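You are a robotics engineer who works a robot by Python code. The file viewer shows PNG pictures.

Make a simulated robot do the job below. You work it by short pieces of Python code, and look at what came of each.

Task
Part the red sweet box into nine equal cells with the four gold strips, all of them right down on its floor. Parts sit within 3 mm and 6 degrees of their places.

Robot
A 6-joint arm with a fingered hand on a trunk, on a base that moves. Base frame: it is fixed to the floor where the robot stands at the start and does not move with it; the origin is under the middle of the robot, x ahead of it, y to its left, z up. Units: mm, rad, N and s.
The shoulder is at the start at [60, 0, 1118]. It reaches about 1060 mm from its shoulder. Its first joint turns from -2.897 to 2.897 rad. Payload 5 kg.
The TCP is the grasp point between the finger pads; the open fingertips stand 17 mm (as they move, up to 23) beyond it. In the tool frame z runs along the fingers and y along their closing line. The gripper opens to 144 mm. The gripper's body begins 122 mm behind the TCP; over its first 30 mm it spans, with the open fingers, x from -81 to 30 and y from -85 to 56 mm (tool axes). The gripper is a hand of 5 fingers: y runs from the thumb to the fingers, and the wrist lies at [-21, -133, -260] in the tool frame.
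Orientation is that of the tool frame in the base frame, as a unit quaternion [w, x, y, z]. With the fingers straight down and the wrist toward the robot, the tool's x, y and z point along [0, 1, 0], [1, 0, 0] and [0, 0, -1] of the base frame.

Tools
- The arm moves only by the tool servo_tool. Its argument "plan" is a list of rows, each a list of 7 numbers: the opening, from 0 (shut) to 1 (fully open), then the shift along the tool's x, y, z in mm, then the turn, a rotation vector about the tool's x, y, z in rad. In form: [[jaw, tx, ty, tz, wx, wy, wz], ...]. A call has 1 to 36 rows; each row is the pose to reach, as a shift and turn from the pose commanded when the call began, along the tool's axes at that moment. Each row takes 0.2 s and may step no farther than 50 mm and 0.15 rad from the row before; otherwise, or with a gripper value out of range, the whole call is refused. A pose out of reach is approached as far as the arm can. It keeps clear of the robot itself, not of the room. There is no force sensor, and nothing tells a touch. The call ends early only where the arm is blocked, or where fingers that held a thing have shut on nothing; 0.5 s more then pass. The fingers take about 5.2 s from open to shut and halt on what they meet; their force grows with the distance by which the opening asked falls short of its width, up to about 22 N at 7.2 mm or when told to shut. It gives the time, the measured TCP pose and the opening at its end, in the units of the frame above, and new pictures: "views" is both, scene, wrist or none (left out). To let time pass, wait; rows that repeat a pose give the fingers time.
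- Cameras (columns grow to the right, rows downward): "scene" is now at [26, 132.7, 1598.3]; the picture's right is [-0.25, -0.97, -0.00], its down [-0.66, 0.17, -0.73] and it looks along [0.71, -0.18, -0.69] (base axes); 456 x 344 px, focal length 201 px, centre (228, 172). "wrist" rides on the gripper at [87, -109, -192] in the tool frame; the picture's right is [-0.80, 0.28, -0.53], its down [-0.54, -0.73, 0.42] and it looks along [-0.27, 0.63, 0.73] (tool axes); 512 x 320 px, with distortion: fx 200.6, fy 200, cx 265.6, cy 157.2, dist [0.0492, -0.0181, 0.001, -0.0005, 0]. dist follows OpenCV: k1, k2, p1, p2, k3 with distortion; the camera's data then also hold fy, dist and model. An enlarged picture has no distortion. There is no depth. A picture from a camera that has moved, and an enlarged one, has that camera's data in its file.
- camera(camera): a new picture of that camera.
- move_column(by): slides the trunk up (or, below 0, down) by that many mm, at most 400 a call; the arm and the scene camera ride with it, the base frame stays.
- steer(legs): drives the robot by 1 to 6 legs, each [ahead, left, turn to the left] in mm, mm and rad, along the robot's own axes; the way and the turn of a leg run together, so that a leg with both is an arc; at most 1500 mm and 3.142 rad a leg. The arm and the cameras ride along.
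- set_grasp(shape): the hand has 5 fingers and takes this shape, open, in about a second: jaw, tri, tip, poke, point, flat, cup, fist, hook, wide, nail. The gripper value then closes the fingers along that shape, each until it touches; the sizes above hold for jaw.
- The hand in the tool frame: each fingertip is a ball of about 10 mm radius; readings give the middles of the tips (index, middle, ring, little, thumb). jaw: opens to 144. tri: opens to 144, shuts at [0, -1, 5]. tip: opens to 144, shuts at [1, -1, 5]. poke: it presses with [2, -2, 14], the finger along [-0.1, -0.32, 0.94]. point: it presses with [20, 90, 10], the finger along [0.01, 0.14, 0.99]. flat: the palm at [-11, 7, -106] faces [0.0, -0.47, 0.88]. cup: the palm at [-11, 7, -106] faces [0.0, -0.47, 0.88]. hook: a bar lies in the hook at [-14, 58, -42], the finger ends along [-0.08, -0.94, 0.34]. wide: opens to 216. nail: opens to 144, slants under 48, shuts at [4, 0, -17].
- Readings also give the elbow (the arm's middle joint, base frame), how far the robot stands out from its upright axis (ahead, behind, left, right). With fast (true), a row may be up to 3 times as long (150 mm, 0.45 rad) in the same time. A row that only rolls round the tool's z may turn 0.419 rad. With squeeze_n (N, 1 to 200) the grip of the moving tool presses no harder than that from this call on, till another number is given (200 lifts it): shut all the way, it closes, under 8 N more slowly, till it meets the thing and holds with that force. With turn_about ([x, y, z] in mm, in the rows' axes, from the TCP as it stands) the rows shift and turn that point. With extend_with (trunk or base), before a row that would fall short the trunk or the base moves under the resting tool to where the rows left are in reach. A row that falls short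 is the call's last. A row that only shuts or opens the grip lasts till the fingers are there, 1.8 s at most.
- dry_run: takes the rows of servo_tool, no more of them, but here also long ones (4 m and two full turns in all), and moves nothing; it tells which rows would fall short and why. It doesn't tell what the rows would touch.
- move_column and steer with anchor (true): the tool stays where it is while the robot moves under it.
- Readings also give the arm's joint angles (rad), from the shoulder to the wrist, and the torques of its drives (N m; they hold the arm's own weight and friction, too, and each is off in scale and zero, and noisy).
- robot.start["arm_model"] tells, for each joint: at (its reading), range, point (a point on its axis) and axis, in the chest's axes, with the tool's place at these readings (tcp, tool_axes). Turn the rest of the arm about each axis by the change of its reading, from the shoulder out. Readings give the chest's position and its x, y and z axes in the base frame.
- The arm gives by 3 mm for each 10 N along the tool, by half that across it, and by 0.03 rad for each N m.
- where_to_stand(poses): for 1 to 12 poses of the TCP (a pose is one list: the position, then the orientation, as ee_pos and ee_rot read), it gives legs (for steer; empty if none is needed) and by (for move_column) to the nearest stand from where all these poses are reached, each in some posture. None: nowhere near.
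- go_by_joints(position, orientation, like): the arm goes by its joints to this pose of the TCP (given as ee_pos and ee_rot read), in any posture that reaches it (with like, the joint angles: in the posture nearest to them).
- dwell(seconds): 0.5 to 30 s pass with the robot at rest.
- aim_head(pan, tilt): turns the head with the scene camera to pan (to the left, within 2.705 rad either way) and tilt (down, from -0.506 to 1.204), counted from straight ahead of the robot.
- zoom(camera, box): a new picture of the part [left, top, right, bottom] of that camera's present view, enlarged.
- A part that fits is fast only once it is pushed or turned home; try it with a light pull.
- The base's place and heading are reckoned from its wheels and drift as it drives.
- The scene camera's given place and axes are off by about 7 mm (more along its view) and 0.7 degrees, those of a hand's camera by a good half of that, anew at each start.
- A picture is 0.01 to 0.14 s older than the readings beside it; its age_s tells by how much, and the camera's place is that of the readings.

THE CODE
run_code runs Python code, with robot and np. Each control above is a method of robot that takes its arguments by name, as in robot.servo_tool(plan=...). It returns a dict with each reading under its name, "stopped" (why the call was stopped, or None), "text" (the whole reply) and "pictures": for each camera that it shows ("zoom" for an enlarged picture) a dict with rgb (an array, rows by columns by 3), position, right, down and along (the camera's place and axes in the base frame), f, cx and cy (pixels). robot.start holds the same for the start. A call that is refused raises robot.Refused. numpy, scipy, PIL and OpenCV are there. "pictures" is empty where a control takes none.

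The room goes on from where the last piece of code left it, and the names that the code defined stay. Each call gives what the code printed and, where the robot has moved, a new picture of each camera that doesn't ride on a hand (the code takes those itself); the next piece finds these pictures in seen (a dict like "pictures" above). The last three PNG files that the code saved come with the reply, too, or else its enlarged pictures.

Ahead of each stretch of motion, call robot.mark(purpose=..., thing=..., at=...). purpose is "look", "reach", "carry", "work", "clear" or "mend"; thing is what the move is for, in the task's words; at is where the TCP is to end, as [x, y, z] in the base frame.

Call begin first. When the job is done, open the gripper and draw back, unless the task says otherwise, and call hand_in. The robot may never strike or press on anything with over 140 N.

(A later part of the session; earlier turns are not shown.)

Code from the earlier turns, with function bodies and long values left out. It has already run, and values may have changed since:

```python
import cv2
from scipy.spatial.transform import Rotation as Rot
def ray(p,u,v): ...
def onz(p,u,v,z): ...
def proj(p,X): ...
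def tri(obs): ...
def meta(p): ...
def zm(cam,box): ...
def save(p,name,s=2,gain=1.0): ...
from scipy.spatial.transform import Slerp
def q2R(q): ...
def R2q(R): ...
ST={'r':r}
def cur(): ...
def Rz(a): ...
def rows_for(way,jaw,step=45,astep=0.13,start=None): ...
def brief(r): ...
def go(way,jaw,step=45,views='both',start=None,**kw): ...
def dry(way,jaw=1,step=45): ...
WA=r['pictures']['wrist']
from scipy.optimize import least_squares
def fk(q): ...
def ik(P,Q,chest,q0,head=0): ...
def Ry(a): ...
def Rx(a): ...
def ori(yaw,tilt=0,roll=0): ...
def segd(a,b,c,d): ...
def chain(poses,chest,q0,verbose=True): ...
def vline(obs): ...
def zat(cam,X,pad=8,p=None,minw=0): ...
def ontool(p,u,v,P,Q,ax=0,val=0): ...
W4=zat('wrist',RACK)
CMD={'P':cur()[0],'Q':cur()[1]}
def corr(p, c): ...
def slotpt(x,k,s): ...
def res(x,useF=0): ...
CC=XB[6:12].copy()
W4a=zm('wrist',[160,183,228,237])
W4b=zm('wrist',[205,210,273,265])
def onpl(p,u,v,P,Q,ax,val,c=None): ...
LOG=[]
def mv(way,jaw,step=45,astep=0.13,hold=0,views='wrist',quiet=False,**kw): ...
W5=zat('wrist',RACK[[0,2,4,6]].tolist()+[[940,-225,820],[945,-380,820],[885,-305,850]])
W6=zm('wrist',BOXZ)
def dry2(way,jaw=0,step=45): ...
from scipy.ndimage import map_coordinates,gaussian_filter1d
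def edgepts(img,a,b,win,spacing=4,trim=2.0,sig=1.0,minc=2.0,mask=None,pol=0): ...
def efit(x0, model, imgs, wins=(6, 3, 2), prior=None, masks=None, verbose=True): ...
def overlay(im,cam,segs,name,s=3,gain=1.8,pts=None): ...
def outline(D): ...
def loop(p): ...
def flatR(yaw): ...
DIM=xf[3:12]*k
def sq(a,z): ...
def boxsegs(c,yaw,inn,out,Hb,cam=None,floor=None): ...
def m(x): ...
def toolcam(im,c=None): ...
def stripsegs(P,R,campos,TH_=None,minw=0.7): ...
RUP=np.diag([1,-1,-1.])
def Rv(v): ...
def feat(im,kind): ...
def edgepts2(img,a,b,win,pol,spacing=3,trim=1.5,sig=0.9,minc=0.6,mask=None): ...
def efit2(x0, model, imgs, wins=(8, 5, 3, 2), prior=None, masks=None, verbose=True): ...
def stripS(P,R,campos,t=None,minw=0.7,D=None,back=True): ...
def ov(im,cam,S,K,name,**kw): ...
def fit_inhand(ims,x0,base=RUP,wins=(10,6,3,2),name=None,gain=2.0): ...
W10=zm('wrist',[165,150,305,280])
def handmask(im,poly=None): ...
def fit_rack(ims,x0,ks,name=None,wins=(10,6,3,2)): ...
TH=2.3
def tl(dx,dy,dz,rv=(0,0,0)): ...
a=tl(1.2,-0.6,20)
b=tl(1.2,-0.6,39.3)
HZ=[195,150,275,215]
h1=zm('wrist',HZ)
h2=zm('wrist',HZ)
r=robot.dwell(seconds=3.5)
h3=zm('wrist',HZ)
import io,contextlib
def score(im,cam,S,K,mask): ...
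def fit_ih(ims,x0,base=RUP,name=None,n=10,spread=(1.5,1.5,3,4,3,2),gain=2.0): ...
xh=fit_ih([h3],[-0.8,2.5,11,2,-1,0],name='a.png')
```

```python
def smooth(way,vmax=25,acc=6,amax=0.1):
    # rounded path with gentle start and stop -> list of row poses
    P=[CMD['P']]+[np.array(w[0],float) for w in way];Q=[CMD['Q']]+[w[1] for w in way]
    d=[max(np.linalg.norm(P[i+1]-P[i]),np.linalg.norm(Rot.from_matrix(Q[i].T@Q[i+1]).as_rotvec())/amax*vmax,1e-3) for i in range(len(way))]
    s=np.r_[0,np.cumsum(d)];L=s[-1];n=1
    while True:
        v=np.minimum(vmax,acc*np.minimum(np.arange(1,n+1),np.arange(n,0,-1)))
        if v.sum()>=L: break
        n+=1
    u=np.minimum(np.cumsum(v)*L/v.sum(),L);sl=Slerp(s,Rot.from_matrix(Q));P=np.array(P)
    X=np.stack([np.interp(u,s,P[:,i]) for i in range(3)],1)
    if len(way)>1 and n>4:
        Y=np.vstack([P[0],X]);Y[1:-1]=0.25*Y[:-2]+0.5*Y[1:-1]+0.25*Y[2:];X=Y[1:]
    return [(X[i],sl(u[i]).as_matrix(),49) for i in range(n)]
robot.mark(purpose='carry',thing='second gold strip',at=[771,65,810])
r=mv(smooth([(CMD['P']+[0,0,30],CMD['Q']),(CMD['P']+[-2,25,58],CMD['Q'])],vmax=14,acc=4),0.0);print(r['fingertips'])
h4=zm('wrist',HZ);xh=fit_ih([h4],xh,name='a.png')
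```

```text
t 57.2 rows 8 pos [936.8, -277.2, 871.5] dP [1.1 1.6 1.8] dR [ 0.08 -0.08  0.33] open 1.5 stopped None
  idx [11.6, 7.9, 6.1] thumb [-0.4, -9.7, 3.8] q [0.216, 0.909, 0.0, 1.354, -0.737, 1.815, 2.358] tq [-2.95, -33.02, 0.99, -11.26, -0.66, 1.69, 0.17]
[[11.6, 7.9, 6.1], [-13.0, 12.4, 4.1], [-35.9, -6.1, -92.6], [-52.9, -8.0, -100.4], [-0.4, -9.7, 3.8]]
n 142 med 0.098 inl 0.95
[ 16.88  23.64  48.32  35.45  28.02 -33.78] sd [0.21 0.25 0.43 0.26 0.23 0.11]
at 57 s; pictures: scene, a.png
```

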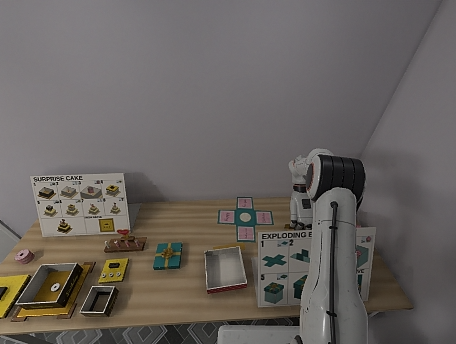

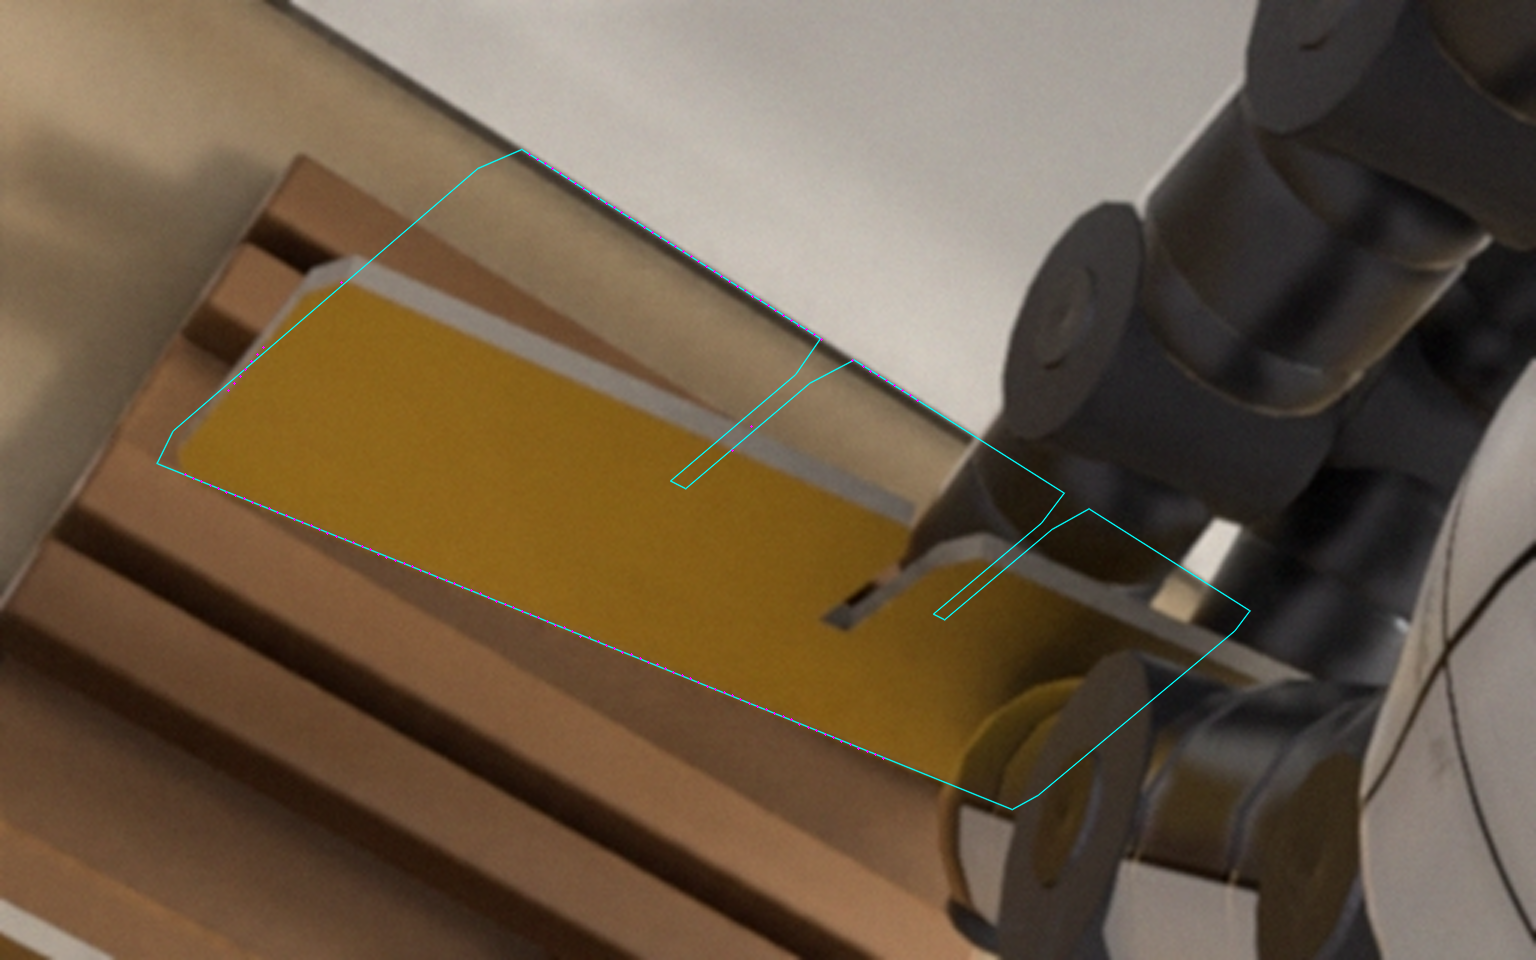

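```python
def feat(im,kind):
    a=im['rgb'].astype(float)
    if kind=='gold': return np.maximum(a[...,1]*0.72-a[...,2],0)
    if kind=='white': return a[...,2]*0.7+a[...,1]*0.3
    if kind=='red': return np.maximum(a[...,0]-1.6*a[...,1],0)
from scipy.optimize import minimize
def goldmask(im):
    a=cv2.GaussianBlur(im['rgb'].astype(np.float32),(0,0),1.0)+1
    return (a[...,2]/a[...,1]<0.52)&(a[...,0]/a[...,1]<1.6)&(a[...,1]>14)
def coarse(im,cam,x0,base,mask,spread=(3,3,5,8,8,8)):
    G=cv2.GaussianBlur(goldmask(im).astype(np.float32),(0,0),1.5)*2-1;G[mask]=0;O=outline(DIM);x0=np.array(x0,float);sp=np.array(spread,float)
    def f(z):
        x=x0+z*sp;R=Rv(x[3:6])@base;sg=np.sign((R.T@(cam['position']-x[:3]))[1])
        uv=proj(cam,(O+[0,sg*TH/2,0])@R.T+x[:3]);M=np.zeros(G.shape,np.uint8)
        cv2.fillPoly(M,[np.round((uv-.5)*16).astype(np.int32)],255,cv2.LINE_AA,4)
        return -(G*M).sum()/255+30*z@z
    z=np.zeros(6)
    for sc in (0.7,0.3):
        z=minimize(f,z,method='Nelder-Mead',options=dict(initial_simplex=np.vstack([z,z+sc*np.eye(6)]),maxfev=500,xatol=0.01,fatol=1)).x
    return x0+z*sp
def fit_ih(ims,x0,base=RUP,name=None,gain=2.0):
    x=coarse(ims[0],toolcam(ims[0]),x0,base,handmask(ims[0]))
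    return fit_inhand(ims,x,base,wins=(6,4,3,2),name=name,gain=gain)
for h in (h1,h2,h3): fit_ih([h],[0,2,9,3,0,0])
xh=fit_ih([h4],[0,2,9,3,0,0],name='a.png')
```

```text
n 135 med 0.069 inl 0.97
[-0.61  3.34 10.15  4.67 -0.51 -0.47] sd [0.03 0.13 0.25 0.06 0.11 0.08]
n 135 med 0.085 inl 0.97
[-0.91  3.27  9.89  4.11 -1.6  -0.3 ] sd [0.03 0.13 0.25 0.06 0.11 0.08]
n 133 med 0.07 inl 0.95
[-0.82  2.69 10.46  3.04 -0.95 -0.52] sd [0.03 0.12 0.23 0.06 0.11 0.08]
n 186 med 0.072 inl 0.98
[-0.96  1.66  9.31  2.83  0.59 -8.66] sd [0.03 0.1  0.21 0.04 0.11 0.06]
at 57 s; pictures: a.png
```

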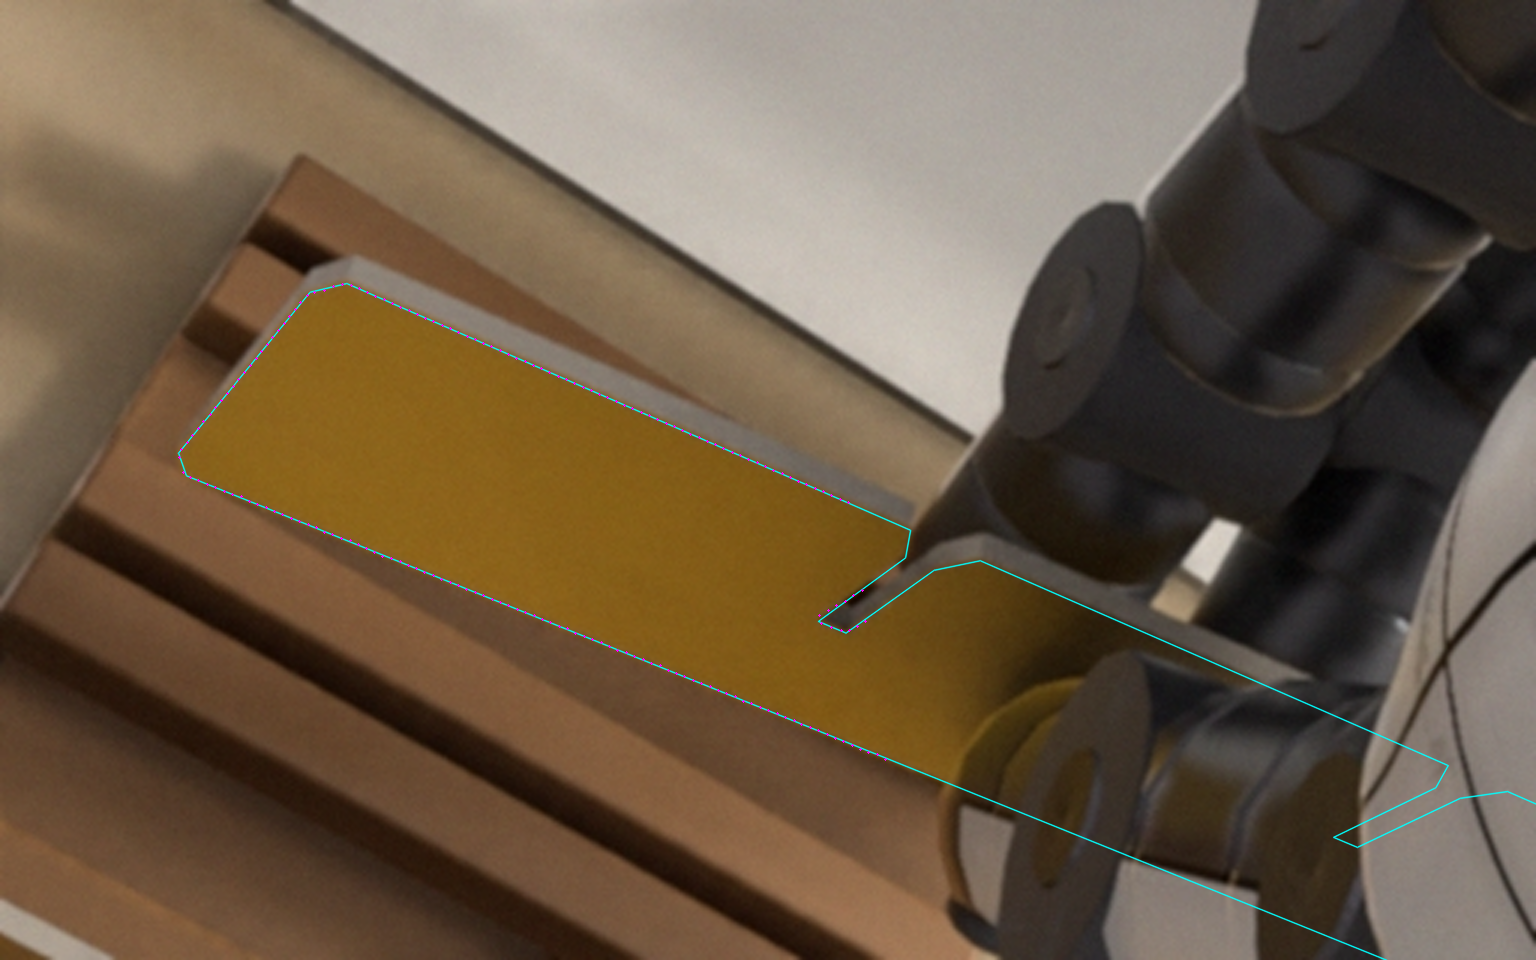

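```python
BOX=dict(c=np.array([795.4,69.0,819.9]),yaw=8.9,H=41.6,floor=39.5)
def hand_for(Ps,Rs,xh,base=RUP):
    Rt=Rv(xh[3:6])@base;Q=Rs@Rt.T;return Ps-Q@xh[:3],Q
def strip_goal(handyaw_rel,off,lift,down=False):
    # handyaw_rel: 0,-90,-180 ; off: offset along the hand's y
    Qh=ori(BOX['yaw']+handyaw_rel);Rs=Qh@(np.eye(3) if down else RUP)
    return BOX['c']+Qh[:,1]*off+[0,0,-BOX['floor']+18+lift],Rs
chest=np.array(r['chest position']);qn=r['joint angles']
for yr in (-180,-90,0):
    for off in (25,-25):
        P,Q=hand_for(*strip_goal(yr,off,0),xh)
        q0=[-0.5,0.6,0,2,-0.5,1.3,2.6] if yr<0 else [-0.6,0.3,0,2.4,0,-0.4,0]
        q,e,pts=ik(P,Q,chest,q0);print(yr,off,P.round(),q.round(2),round(e,1))
```

```text
-180 25 [773.  64. 808.] [-0.39  0.79  0.    1.83 -0.14  1.41  2.93] 0.0
-180 -25 [822.  72. 808.] [-0.36  0.88  0.    1.65 -0.2   1.53  2.9 ] 0.0
-90 25 [800.  46. 808.] [-0.73  0.7   0.    2.04 -0.92  1.18  2.45] 0.0
-90 -25 [793.  96. 808.] [-0.81  0.74  0.    1.94 -0.87  1.26  2.43] 0.0
0 25 [818.  74. 808.] [-0.61  0.51  0.    2.54  0.88 -0.72  0.09] 0.0
0 -25 [769.  66. 808.] [-0.73  0.5   0.    2.57  1.1  -0.7  -0.02] 21.1
at 57 s; pictures: none, as the robot has not moved
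```

```python
P,Q=hand_for(*strip_goal(-180,-25,50),xh);Pf,_=hand_for(*strip_goal(-180,-25,0),xh)
robot.mark(purpose='carry',thing='second gold strip',at=Pf.round().tolist())
way=smooth([([935,-130,880],CMD['Q']),([905,10,878],Q),(P+[15,-8,10],Q),(P,Q)],vmax=26,acc=6)
assert dry2(way+[(Pf,Q)])
r=mv(way,0.0);print(r['fingertips'])
h5=zm('wrist',HZ);xh=fit_ih([h5],xh,name='a.png')
B5=zm('wrist',[180,90,330,270]);save(B5,'b.png',3,1.7)
```

```text
21 every row is in reach
t 62.0 rows 19 pos [823.1, 73.6, 858.2] dP [0.9 1.7 0.6] dR [-0.2   0.05  0.41] open 1.6 stopped None
  idx [11.6, 7.9, 6.1] thumb [-0.4, -9.7, 3.8] q [-0.363, 0.777, 0.0, 1.672, -0.25, 1.621, 2.88] tq [-2.58, -29.75, 1.05, -8.53, 0.65, 2.21, 0.17]
[[11.6, 7.9, 6.1], [-13.0, 12.4, 4.1], [-35.9, -6.1, -92.6], [-52.9, -8.0, -100.4], [-0.4, -9.7, 3.8]]
n 57 med 0.07 inl 1.0
[ -0.46  12.02  10.49 -25.55   5.95  -8.63] sd [3.97 2.2  3.58 3.81 3.87 1.04]
at 62 s; pictures: scene, a.png, b.png
```

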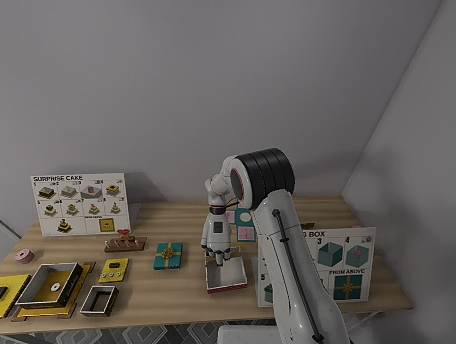

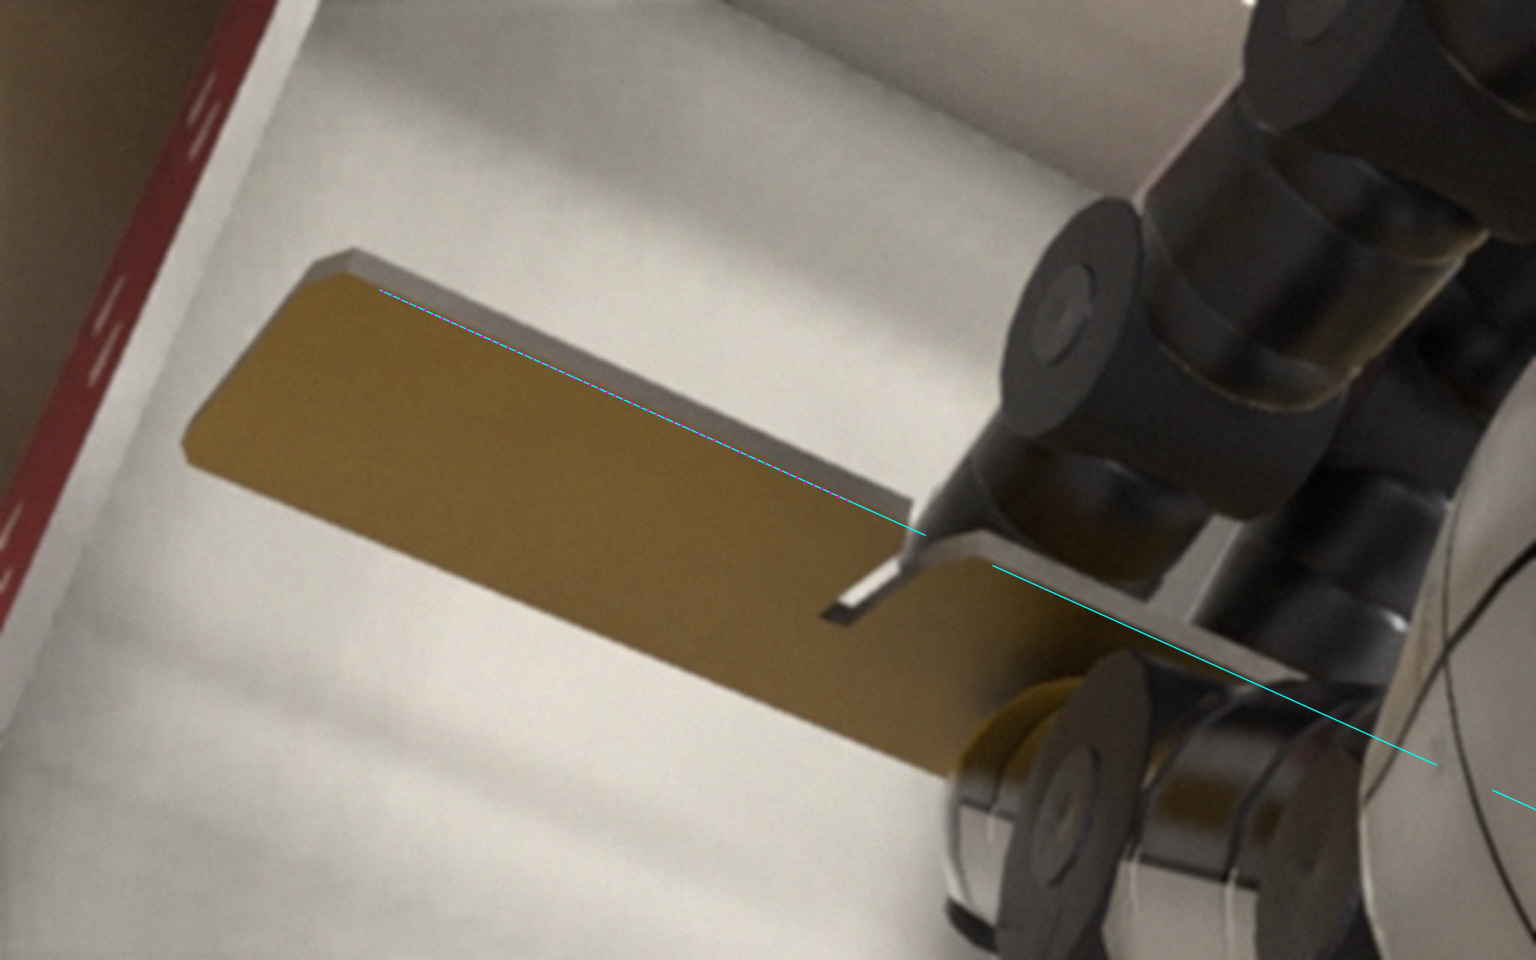

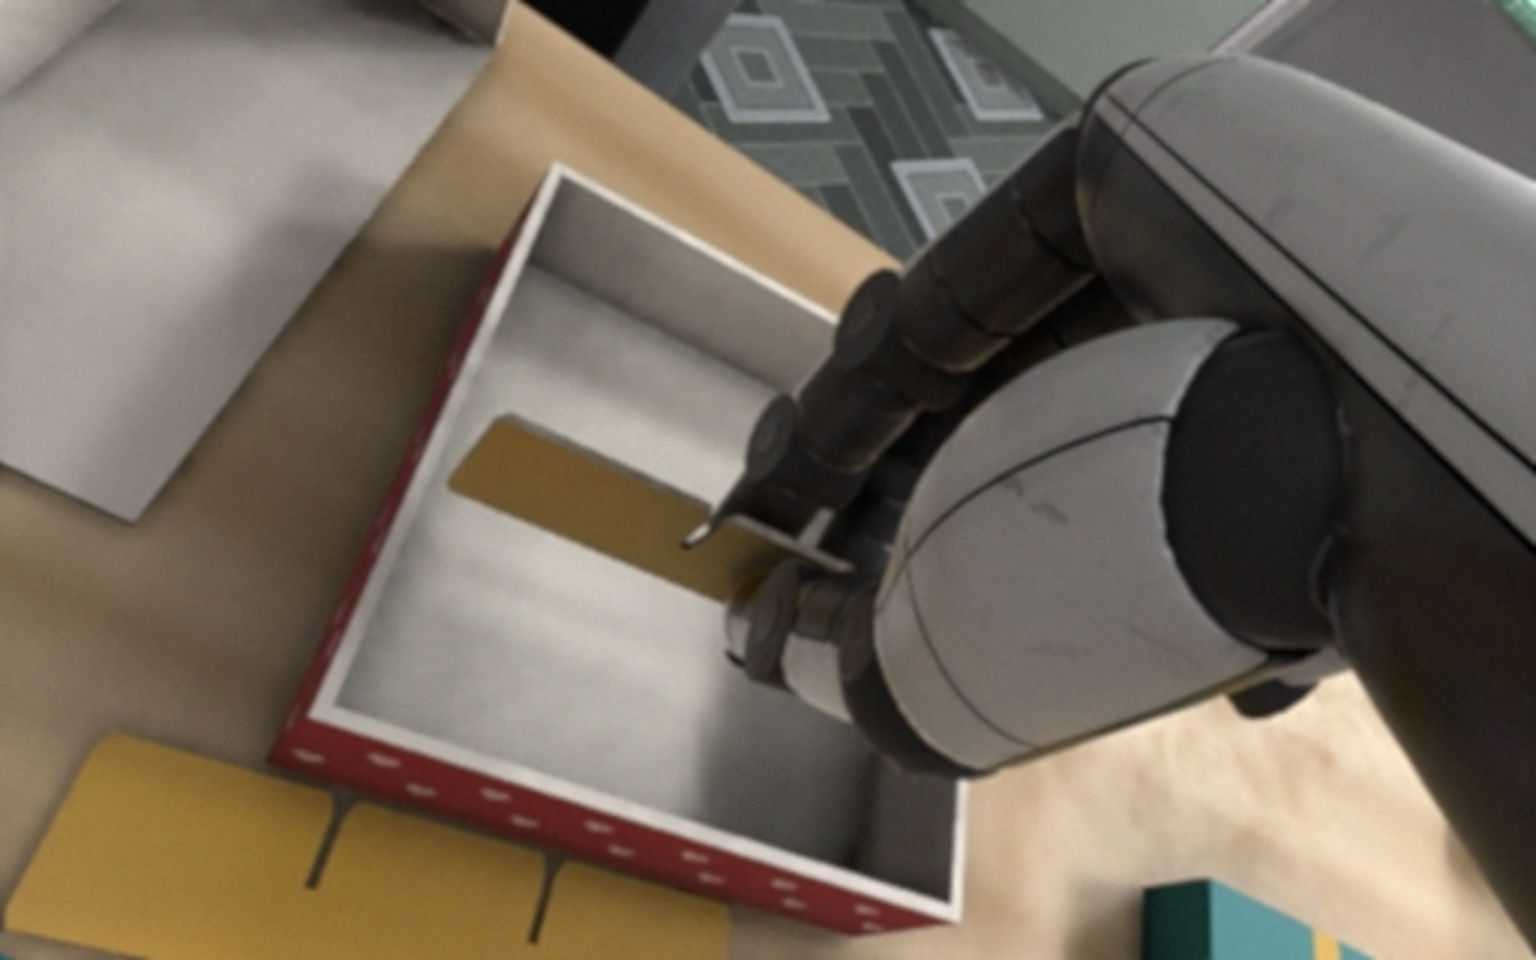

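```python
GF={'k':0.88,'m':0.7}
def feat(im,kind):
    a=im['rgb'].astype(float)
    if kind=='gold': return np.maximum(a[...,1]*GF['k']-a[...,2],-12)
    if kind=='white': return a[...,2]*0.7+a[...,1]*0.3
    if kind=='red': return np.maximum(a[...,0]-1.5*a[...,1],-10)
def goldmask(im):
    a=cv2.GaussianBlur(im['rgb'].astype(np.float32),(0,0),1.0)+1
    return (a[...,2]/a[...,1]<GF['m'])&(a[...,0]/a[...,1]<1.6)&(a[...,1]>14)
def boxS(c,R,campos,inn=149.9,out=155.9,Hb=41.6):
    S=[];K=[]
    for a,sg in ((inn/2,1),(out/2,-1)):
        for (A,B),n in zip(loop(sq(a,0)),[(1,0,0),(0,-1,0),(-1,0,0),(0,1,0)]):
            S.append([A,B,(A+B)/2+sg*np.array(n)]);K.append('white')
    o=R.T@(np.array(campos)-c)
    for (A,B),n in zip(loop(sq(out/2,-Hb)),[(1,0),(0,-1),(-1,0),(0,1)]):
        S.append([A,B,(A+B)/2+[0,0,5]]);K.append('red' if o[:2]@n>out/2+20 else None)
    return np.array(S)@R.T+c,K
def box_ims():
    p=robot.camera(camera='wrist')['pictures']['wrist'];p=corr(p,CC);C=sq(78,0)@Rz(BOX['yaw']).T+BOX['c'];ims=[]
    for a,b in loop(C):
        for s,e in ((a,(a+b)/2),((a+b)/2,b)):
            uv=proj(p,[s,e,(s+e)/2])
            inside=[cv2.pointPolygonTest(np.array([(640,195),(535,285),(482,368),(490,425),(530,460),(585,485),(640,470),(725,455),(800,560),(900,640),(1024,640),(1024,340),(700,190)],np.float32)/2,(float(u),float(v)),False)>0 or not(0<u<512 and 0<v<320) for u,v in uv]
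            if sum(inside)<3: ims.append(zat('wrist',[s,e],pad=10,p=p))
    return ims
def fit_box(ims,name=None,wins=(14,8,4,2),free=True):
    P,Q=cur();c0=Q.T@(BOX['c']-P);Rb=Q.T@Rz(BOX['yaw']);cams=[toolcam(i) for i in ims]
    def m(x): S,K=boxS(x[:3],Rb@Rv(x[3:6]),cams[0]['position'],152.9-x[6],152.9+x[6],x[7]);return [(c,S,K) for c in cams]
    x0=np.r_[c0,0,0,0,3.1,41.6]
    x=efit2(x0,m,ims,wins=wins,masks=[handmask(i) for i in ims],prior=lambda x:(x-x0)/np.array([10,10,10,1,1,5,0.1,1]))
    if name: ov(ims[0],*m(x)[0],name,gain=1.6,pts=efit2.data[0][1])
    print('box',x.round(2),'sd',efit2.sd.round(2),'world',(P+Q@x[:3]).round(1))
    return x[:3],Rb@Rv(x[3:6])
def rel(bx,xh,base=RUP):
    c,Rb=bx;p=Rb.T@(xh[:3]-c);R=Rb.T@Rv(xh[3:6])@base
    Rn=np.round(R);e=np.degrees(Rot.from_matrix(R@Rn.T).as_rotvec())
    print('strip in box: centre',p.round(2),'rot err',e.round(2),'bottom over floor',round(p[2]-18+BOX['floor'],2));return p,e
xh=fit_ih([h5],[-1,1.7,9.3,2.8,0.6,-8.7],name='a.png')
fit_inhand([h4],xh)
bi=box_ims();print(len(bi))
bx=fit_box([B5]+bi,'b.png');rel(bx,xh)
P,Q=cur()
S5=zat('scene',sq(80,0)@Rz(8.9).T+BOX['c']+[5,-5,25],pad=6);save(S5,'c.png',3,1.5)
```

```text
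n 186 med 0.096 inl 0.94
[-0.58  1.63  8.97  2.5   0.24 -7.91] sd [0.03 0.1  0.21 0.04 0.12 0.07]
n 186 med 0.084 inl 0.99
[-0.9   1.66  9.2   3.04  0.52 -8.62] sd [0.03 0.09 0.2  0.04 0.11 0.06]
7
n 3230 med 0.137 inl 0.99
box [ 5.18 27.34 35.19 -0.31 -0.12  0.05  3.16 43.75] sd [0.   0.01 0.01 0.01 0.01 0.   0.   0.04] world [794.1  68.2 824.4]
strip in box: centre [27.6   1.58 24.85] rot err [ 0.48  0.5  -0.4 ] bottom over floor 46.35
at 62 s; pictures: a.png, b.png, c.png
```

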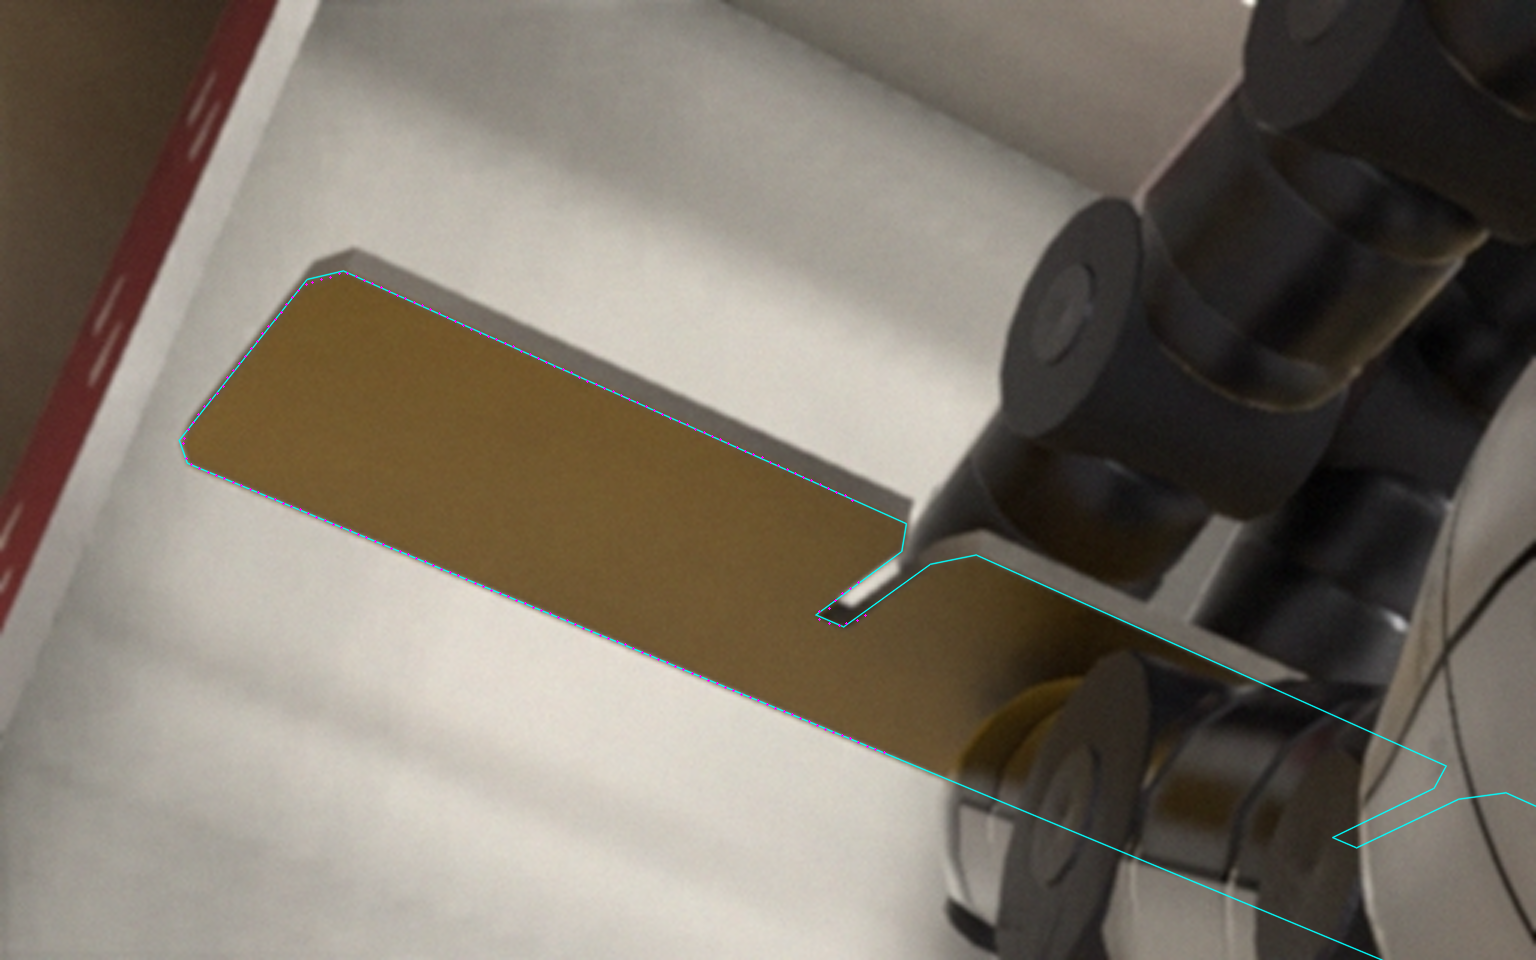

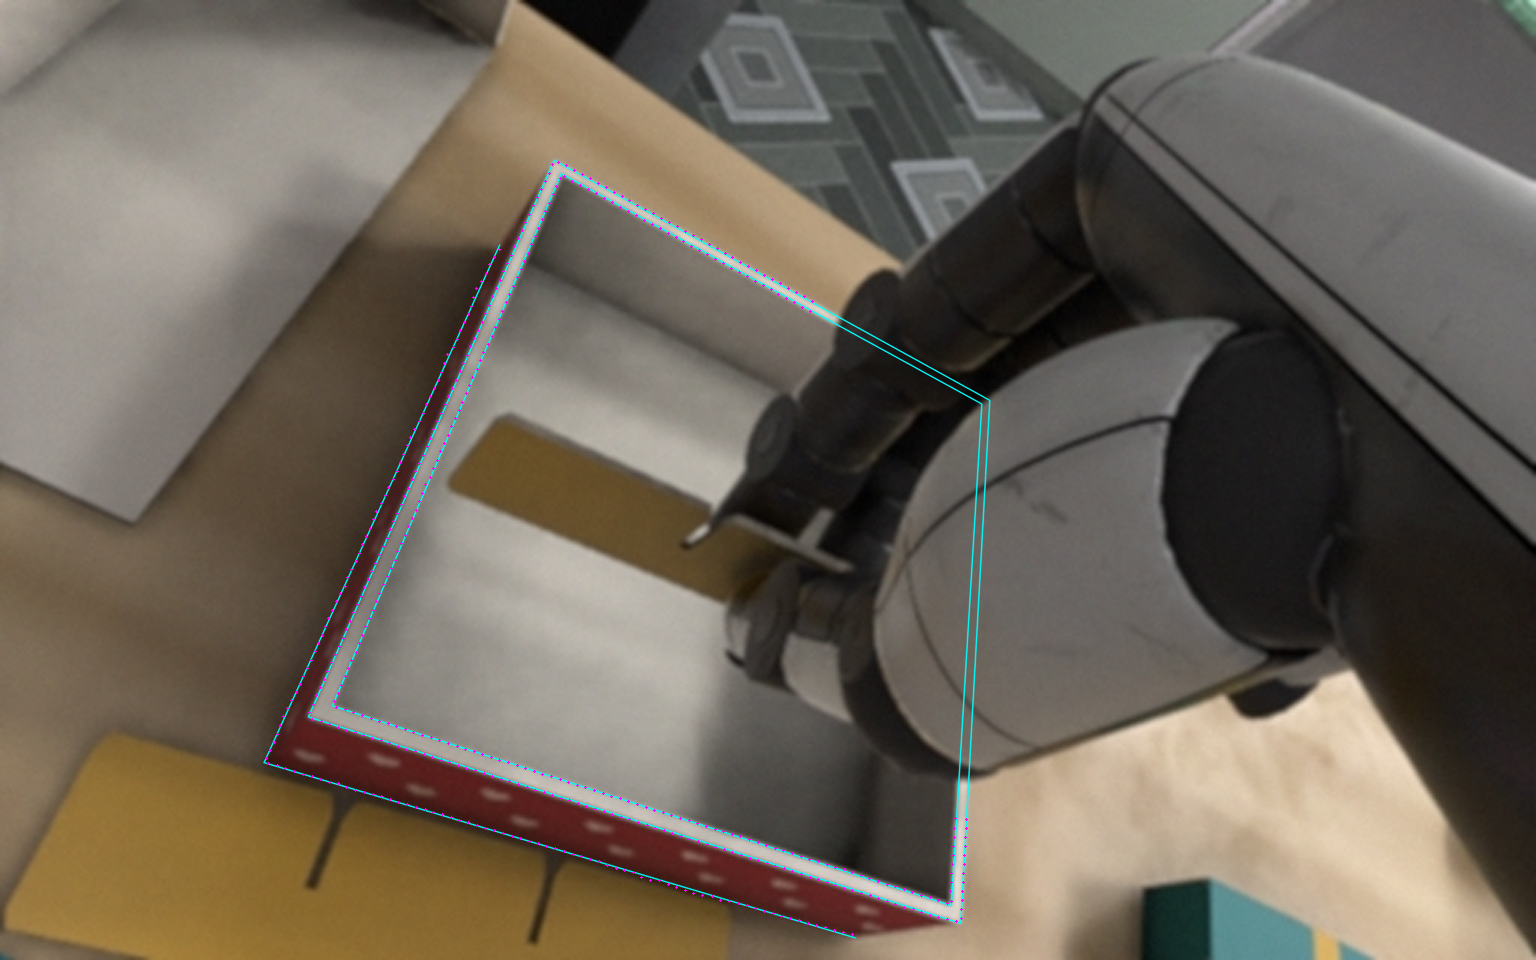

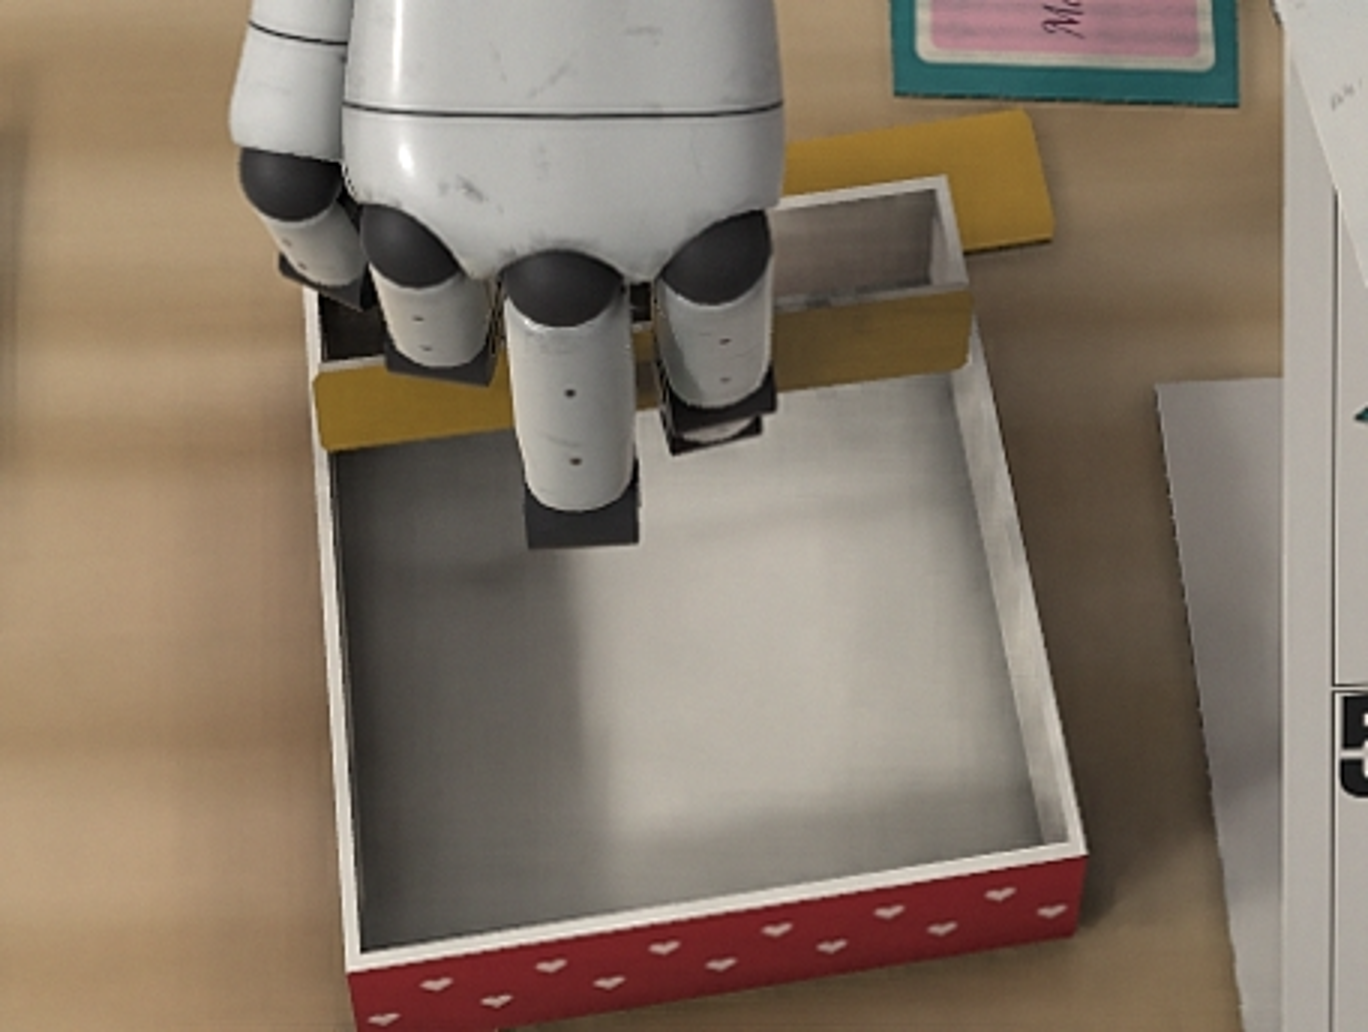

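```python
def scenecam(im,P,Q,c):
    q=corr(im,c);q['position']=Q.T@(q['position']-P)
    for k in ('right','down','along'): q[k]=Q.T@q[k]
    return q
def polymask(im,polys,s=3):
    M=np.zeros(im['rgb'].shape[:2],np.uint8)
    for p in polys: cv2.fillPoly(M,[(np.array(p)/s).astype(np.int32)],1)
    return M>0
P,Q=cur()
cs=sq(78,0)@bx[1].T+bx[0];uvs=np.array([[947,175],[1087,853],[346,972]])/3
s=least_squares(lambda c:np.r_[(proj(scenecam(S5,P,Q,c),cs[1:])-uvs).ravel()/0.3,c[:3]/10,c[3:]/0.7],np.zeros(6));SC=s.x;print(SC,s.fun.round(1))
wims=[h5,B5]+bi
mk=[handmask(i) for i in wims]+[polymask(S5,[[(220,0),(795,0),(795,460),(650,470),(650,560),(505,560),(495,400),(370,385),(355,330),(260,290)]])]
def m(x):
    cams=[toolcam(i) for i in wims]+[scenecam(S5,P,Q,x[15:21])];out=[];memo={}
    for j,c in enumerate(cams):
        key=j==len(cams)-1
        if key not in memo:
            a,ka=stripS(x[:3],Rv(x[3:6])@RUP,c['position'],back=False);b,kb=boxS(x[6:9],bx[1]@Rv(x[9:12]),c['position'],x[12]-x[13],x[12]+x[13],x[14])
            if not key: kb=[k if k=='white' else None for k in kb]
            memo[key]=(np.concatenate([a,b]),ka+kb)
        out.append((c,*memo[key]))
    return out
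x0=np.r_[xh,bx[0],0,0,0,152.9,3.15,42,SC]
xj=efit2(x0,m,wims+[S5],wins=(4,3,2,2),masks=mk,prior=lambda x:np.r_[x[15:18]/10,x[18:21]/0.7]*0.4)
print(xj.round(2));print(efit2.sd.round(2))
rel((xj[6:9],bx[1]@Rv(xj[9:12])),xj[:6])
ov(S5,*m(xj)[-1],'a.png',gain=1.5,pts=efit2.data[-1][1])
cw=toolcam(B5);print('floor',[ontool(cw,u/3,v/3,xj[6:9],bx[1]@Rv(xj[9:12]),0,-(xj[12]-xj[13])/2).round(1) for u,v in [(560,279),(700,348)]],ontool(toolcam(h5),900/3,93/3,xj[6:9],bx[1]@Rv(xj[9:12]),0,-(xj[12]-xj[13])/2))
```

```text
[-1.34   8.08   5.358  0.183 -0.464 -0.168] [-0.1 -0.2 -0.1  0.2  0.2 -0.  -0.1  0.8  0.5  0.3 -0.7 -0.2]
n 3699 med 0.109 inl 0.99
[ -0.61   1.54   8.72   2.44   0.13  -7.86   4.92  27.8   35.97  -0.06
  -0.03   0.01 153.45   3.17  44.25 -10.19   5.31   4.29   0.01  -0.02
  -0.51]
[0.02 0.06 0.13 0.03 0.05 0.02 0.05 0.08 0.13 0.01 0.01 0.   0.09 0.
 0.15 1.33 0.73 0.59 0.05 0.07 0.05]
strip in box: centre [28.18  1.23 25.83] rot err [ 0.65  0.59 -0.45] bottom over floor 47.33
floor [array([-75.1, -58.1, -41.6]), array([-75.1,  -8.9, -40.5])] [-75.138  -4.856 -42.23 ]
at 62 s; pictures: a.png
```

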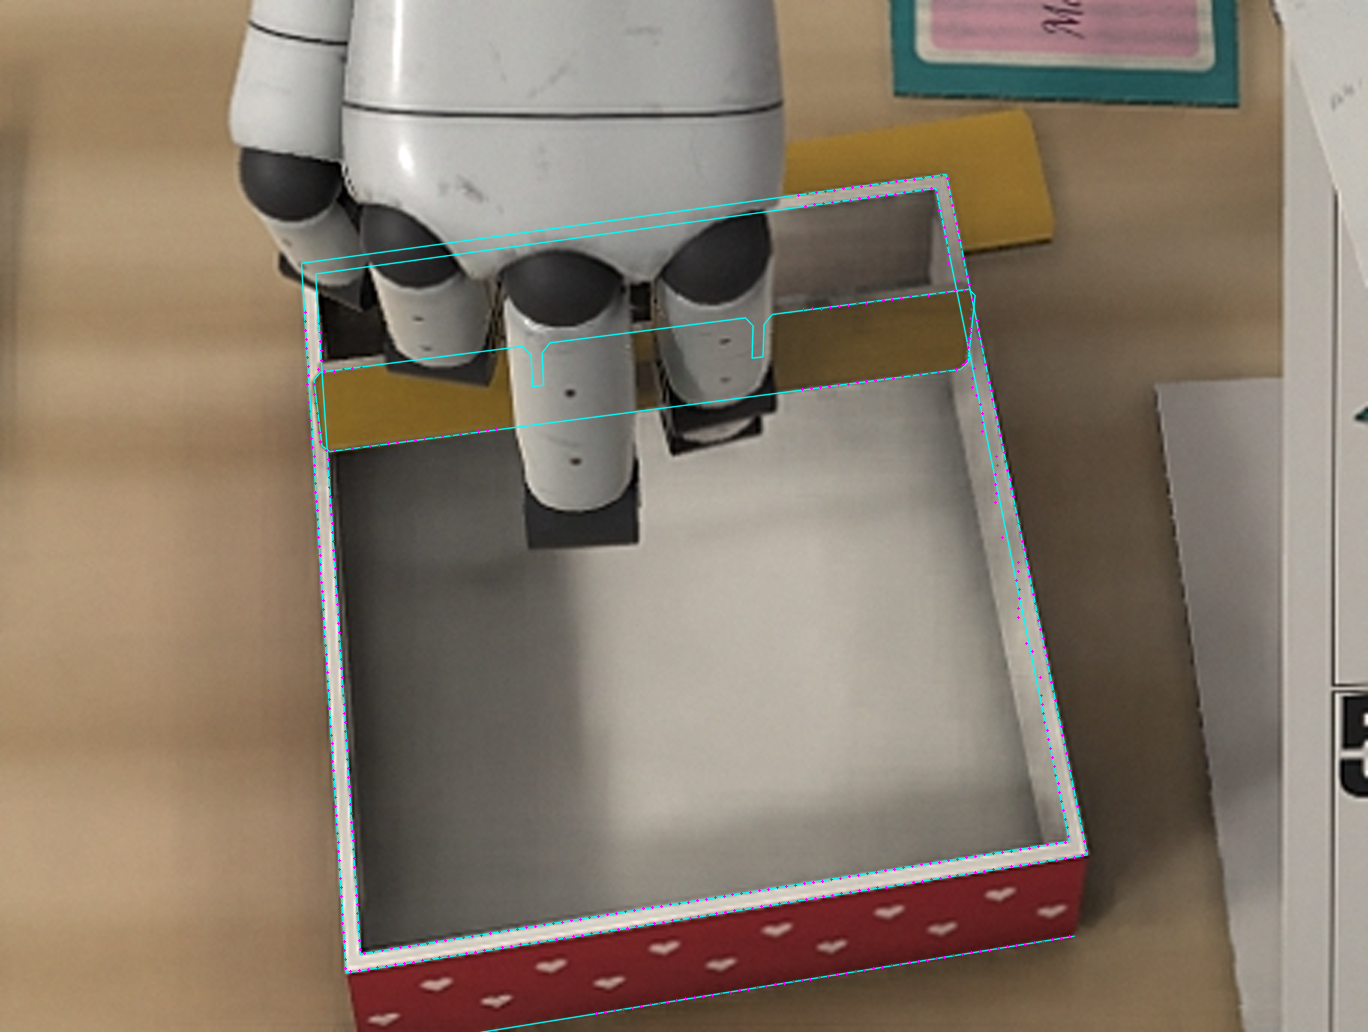

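```python
BOX.update(c=P+Q@xj[6:9],H=44,floor=41.5,mean=153.25);SC=xj[15:21].copy();print(BOX)
def fit_box(ims,name=None,wins=(14,8,4,2),extra_mask=None):
    P,Q=cur();c0=Q.T@(BOX['c']-P);Rb=Q.T@Rz(BOX['yaw']);cams=[toolcam(i) for i in ims]
    def m(x):
        S,K=boxS(x[:3],Rb@Rv(x[3:6]),cams[0]['position'],BOX['mean']-x[6],BOX['mean']+x[6]);return [(c,S[:8],K[:8]) for c in cams]
    x0=np.r_[c0,0,0,0,3.15];pr=lambda x:(x-x0)/np.array([10,10,10,1,1,5,0.1]);mk=[handmask(i) for i in ims]
    x=efit2(x0,lambda x:m(x)[:1],ims[:1],wins=(8,5,3,2),masks=mk[:1],prior=pr,verbose=False)
    x=efit2(x,m,ims,wins=(4,2),masks=mk,prior=pr)
    if name: ov(ims[0],*m(x)[0],name,gain=1.6,pts=efit2.data[0][1])
    Rw=Q@Rb@Rv(x[3:6])
    print('box',x.round(2),'world',(P+Q@x[:3]).round(1),'yaw',round(np.degrees(np.arctan2(Rw[1,0],Rw[0,0])),2))
    return x[:3],Rb@Rv(x[3:6])
def target(bx,xh,goal,base=RUP,rot=(0,0,0)):
    # commanded pose that puts the strip's centre at goal (box frame), square to the box
    c,Rb=bx;Rs=Rv(xh[3:6])@base;Rn=np.round(Rb.T@Rs)
    dR=Rb@Rv(rot)@Rn@Rs.T;dP=c+Rb@np.array(goal,float)-dR@xh[:3]
    return CMD['P']+CMD['Q']@dP,CMD['Q']@dR
def measure(xh,base=RUP,hz=None):
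    h=zm('wrist',hz or HZ);xh=fit_ih([h],xh,base,name='a.png')
    B=zat('wrist',np.vstack([sq(80,0),sq(80,-44)])@Rz(BOX['yaw']).T+BOX['c'],pad=8)
    bx=fit_box([B]+box_ims(),'b.png');rel(bx,xh,base);measure.ims=(h,B);return xh,bx
bx=(xj[6:9]*0.6+bx[0]*0.4,bx[1]@Rv(xj[9:12]));xh=xj[:6].copy()
r=mv(smooth([target(bx,xh,[25,0,20.5])],vmax=3,acc=2),0.0)
xh,bx=measure(xh)
```

```text
{'c': array([793.558,  68.452, 823.675]), 'yaw': 8.9, 'H': 44, 'floor': 41.5, 'mean': 153.25}
t 62.9 rows 3 pos [820.2, 71.4, 852.6] dP [0.8 1.2 0. ] dR [-0.05  0.16 -0.2 ] open 1.6 stopped None
  idx [11.6, 7.9, 6.1] thumb [-0.4, -9.7, 3.8] q [-0.368, 0.775, 0.0, 1.688, -0.244, 1.597, 2.901] tq [-2.96, -28.84, 1.37, -8.58, 0.61, 2.15, 0.15]
n 186 med 0.097 inl 0.95
[-0.62  1.62  8.88  2.51  0.07 -7.84] sd [0.03 0.11 0.23 0.04 0.12 0.06]
n 2495 med 0.103 inl 1.0
box [ 2.75 24.89 31.35 -0.24 -0.27 -0.07  3.18] world [794.1  68.3 822.3] yaw 8.83
strip in box: centre [24.52 -0.18 21.37] rot err [ 0.09  0.14 -0.5 ] bottom over floor 44.87
at 63 s; pictures: scene, a.png, b.png
```

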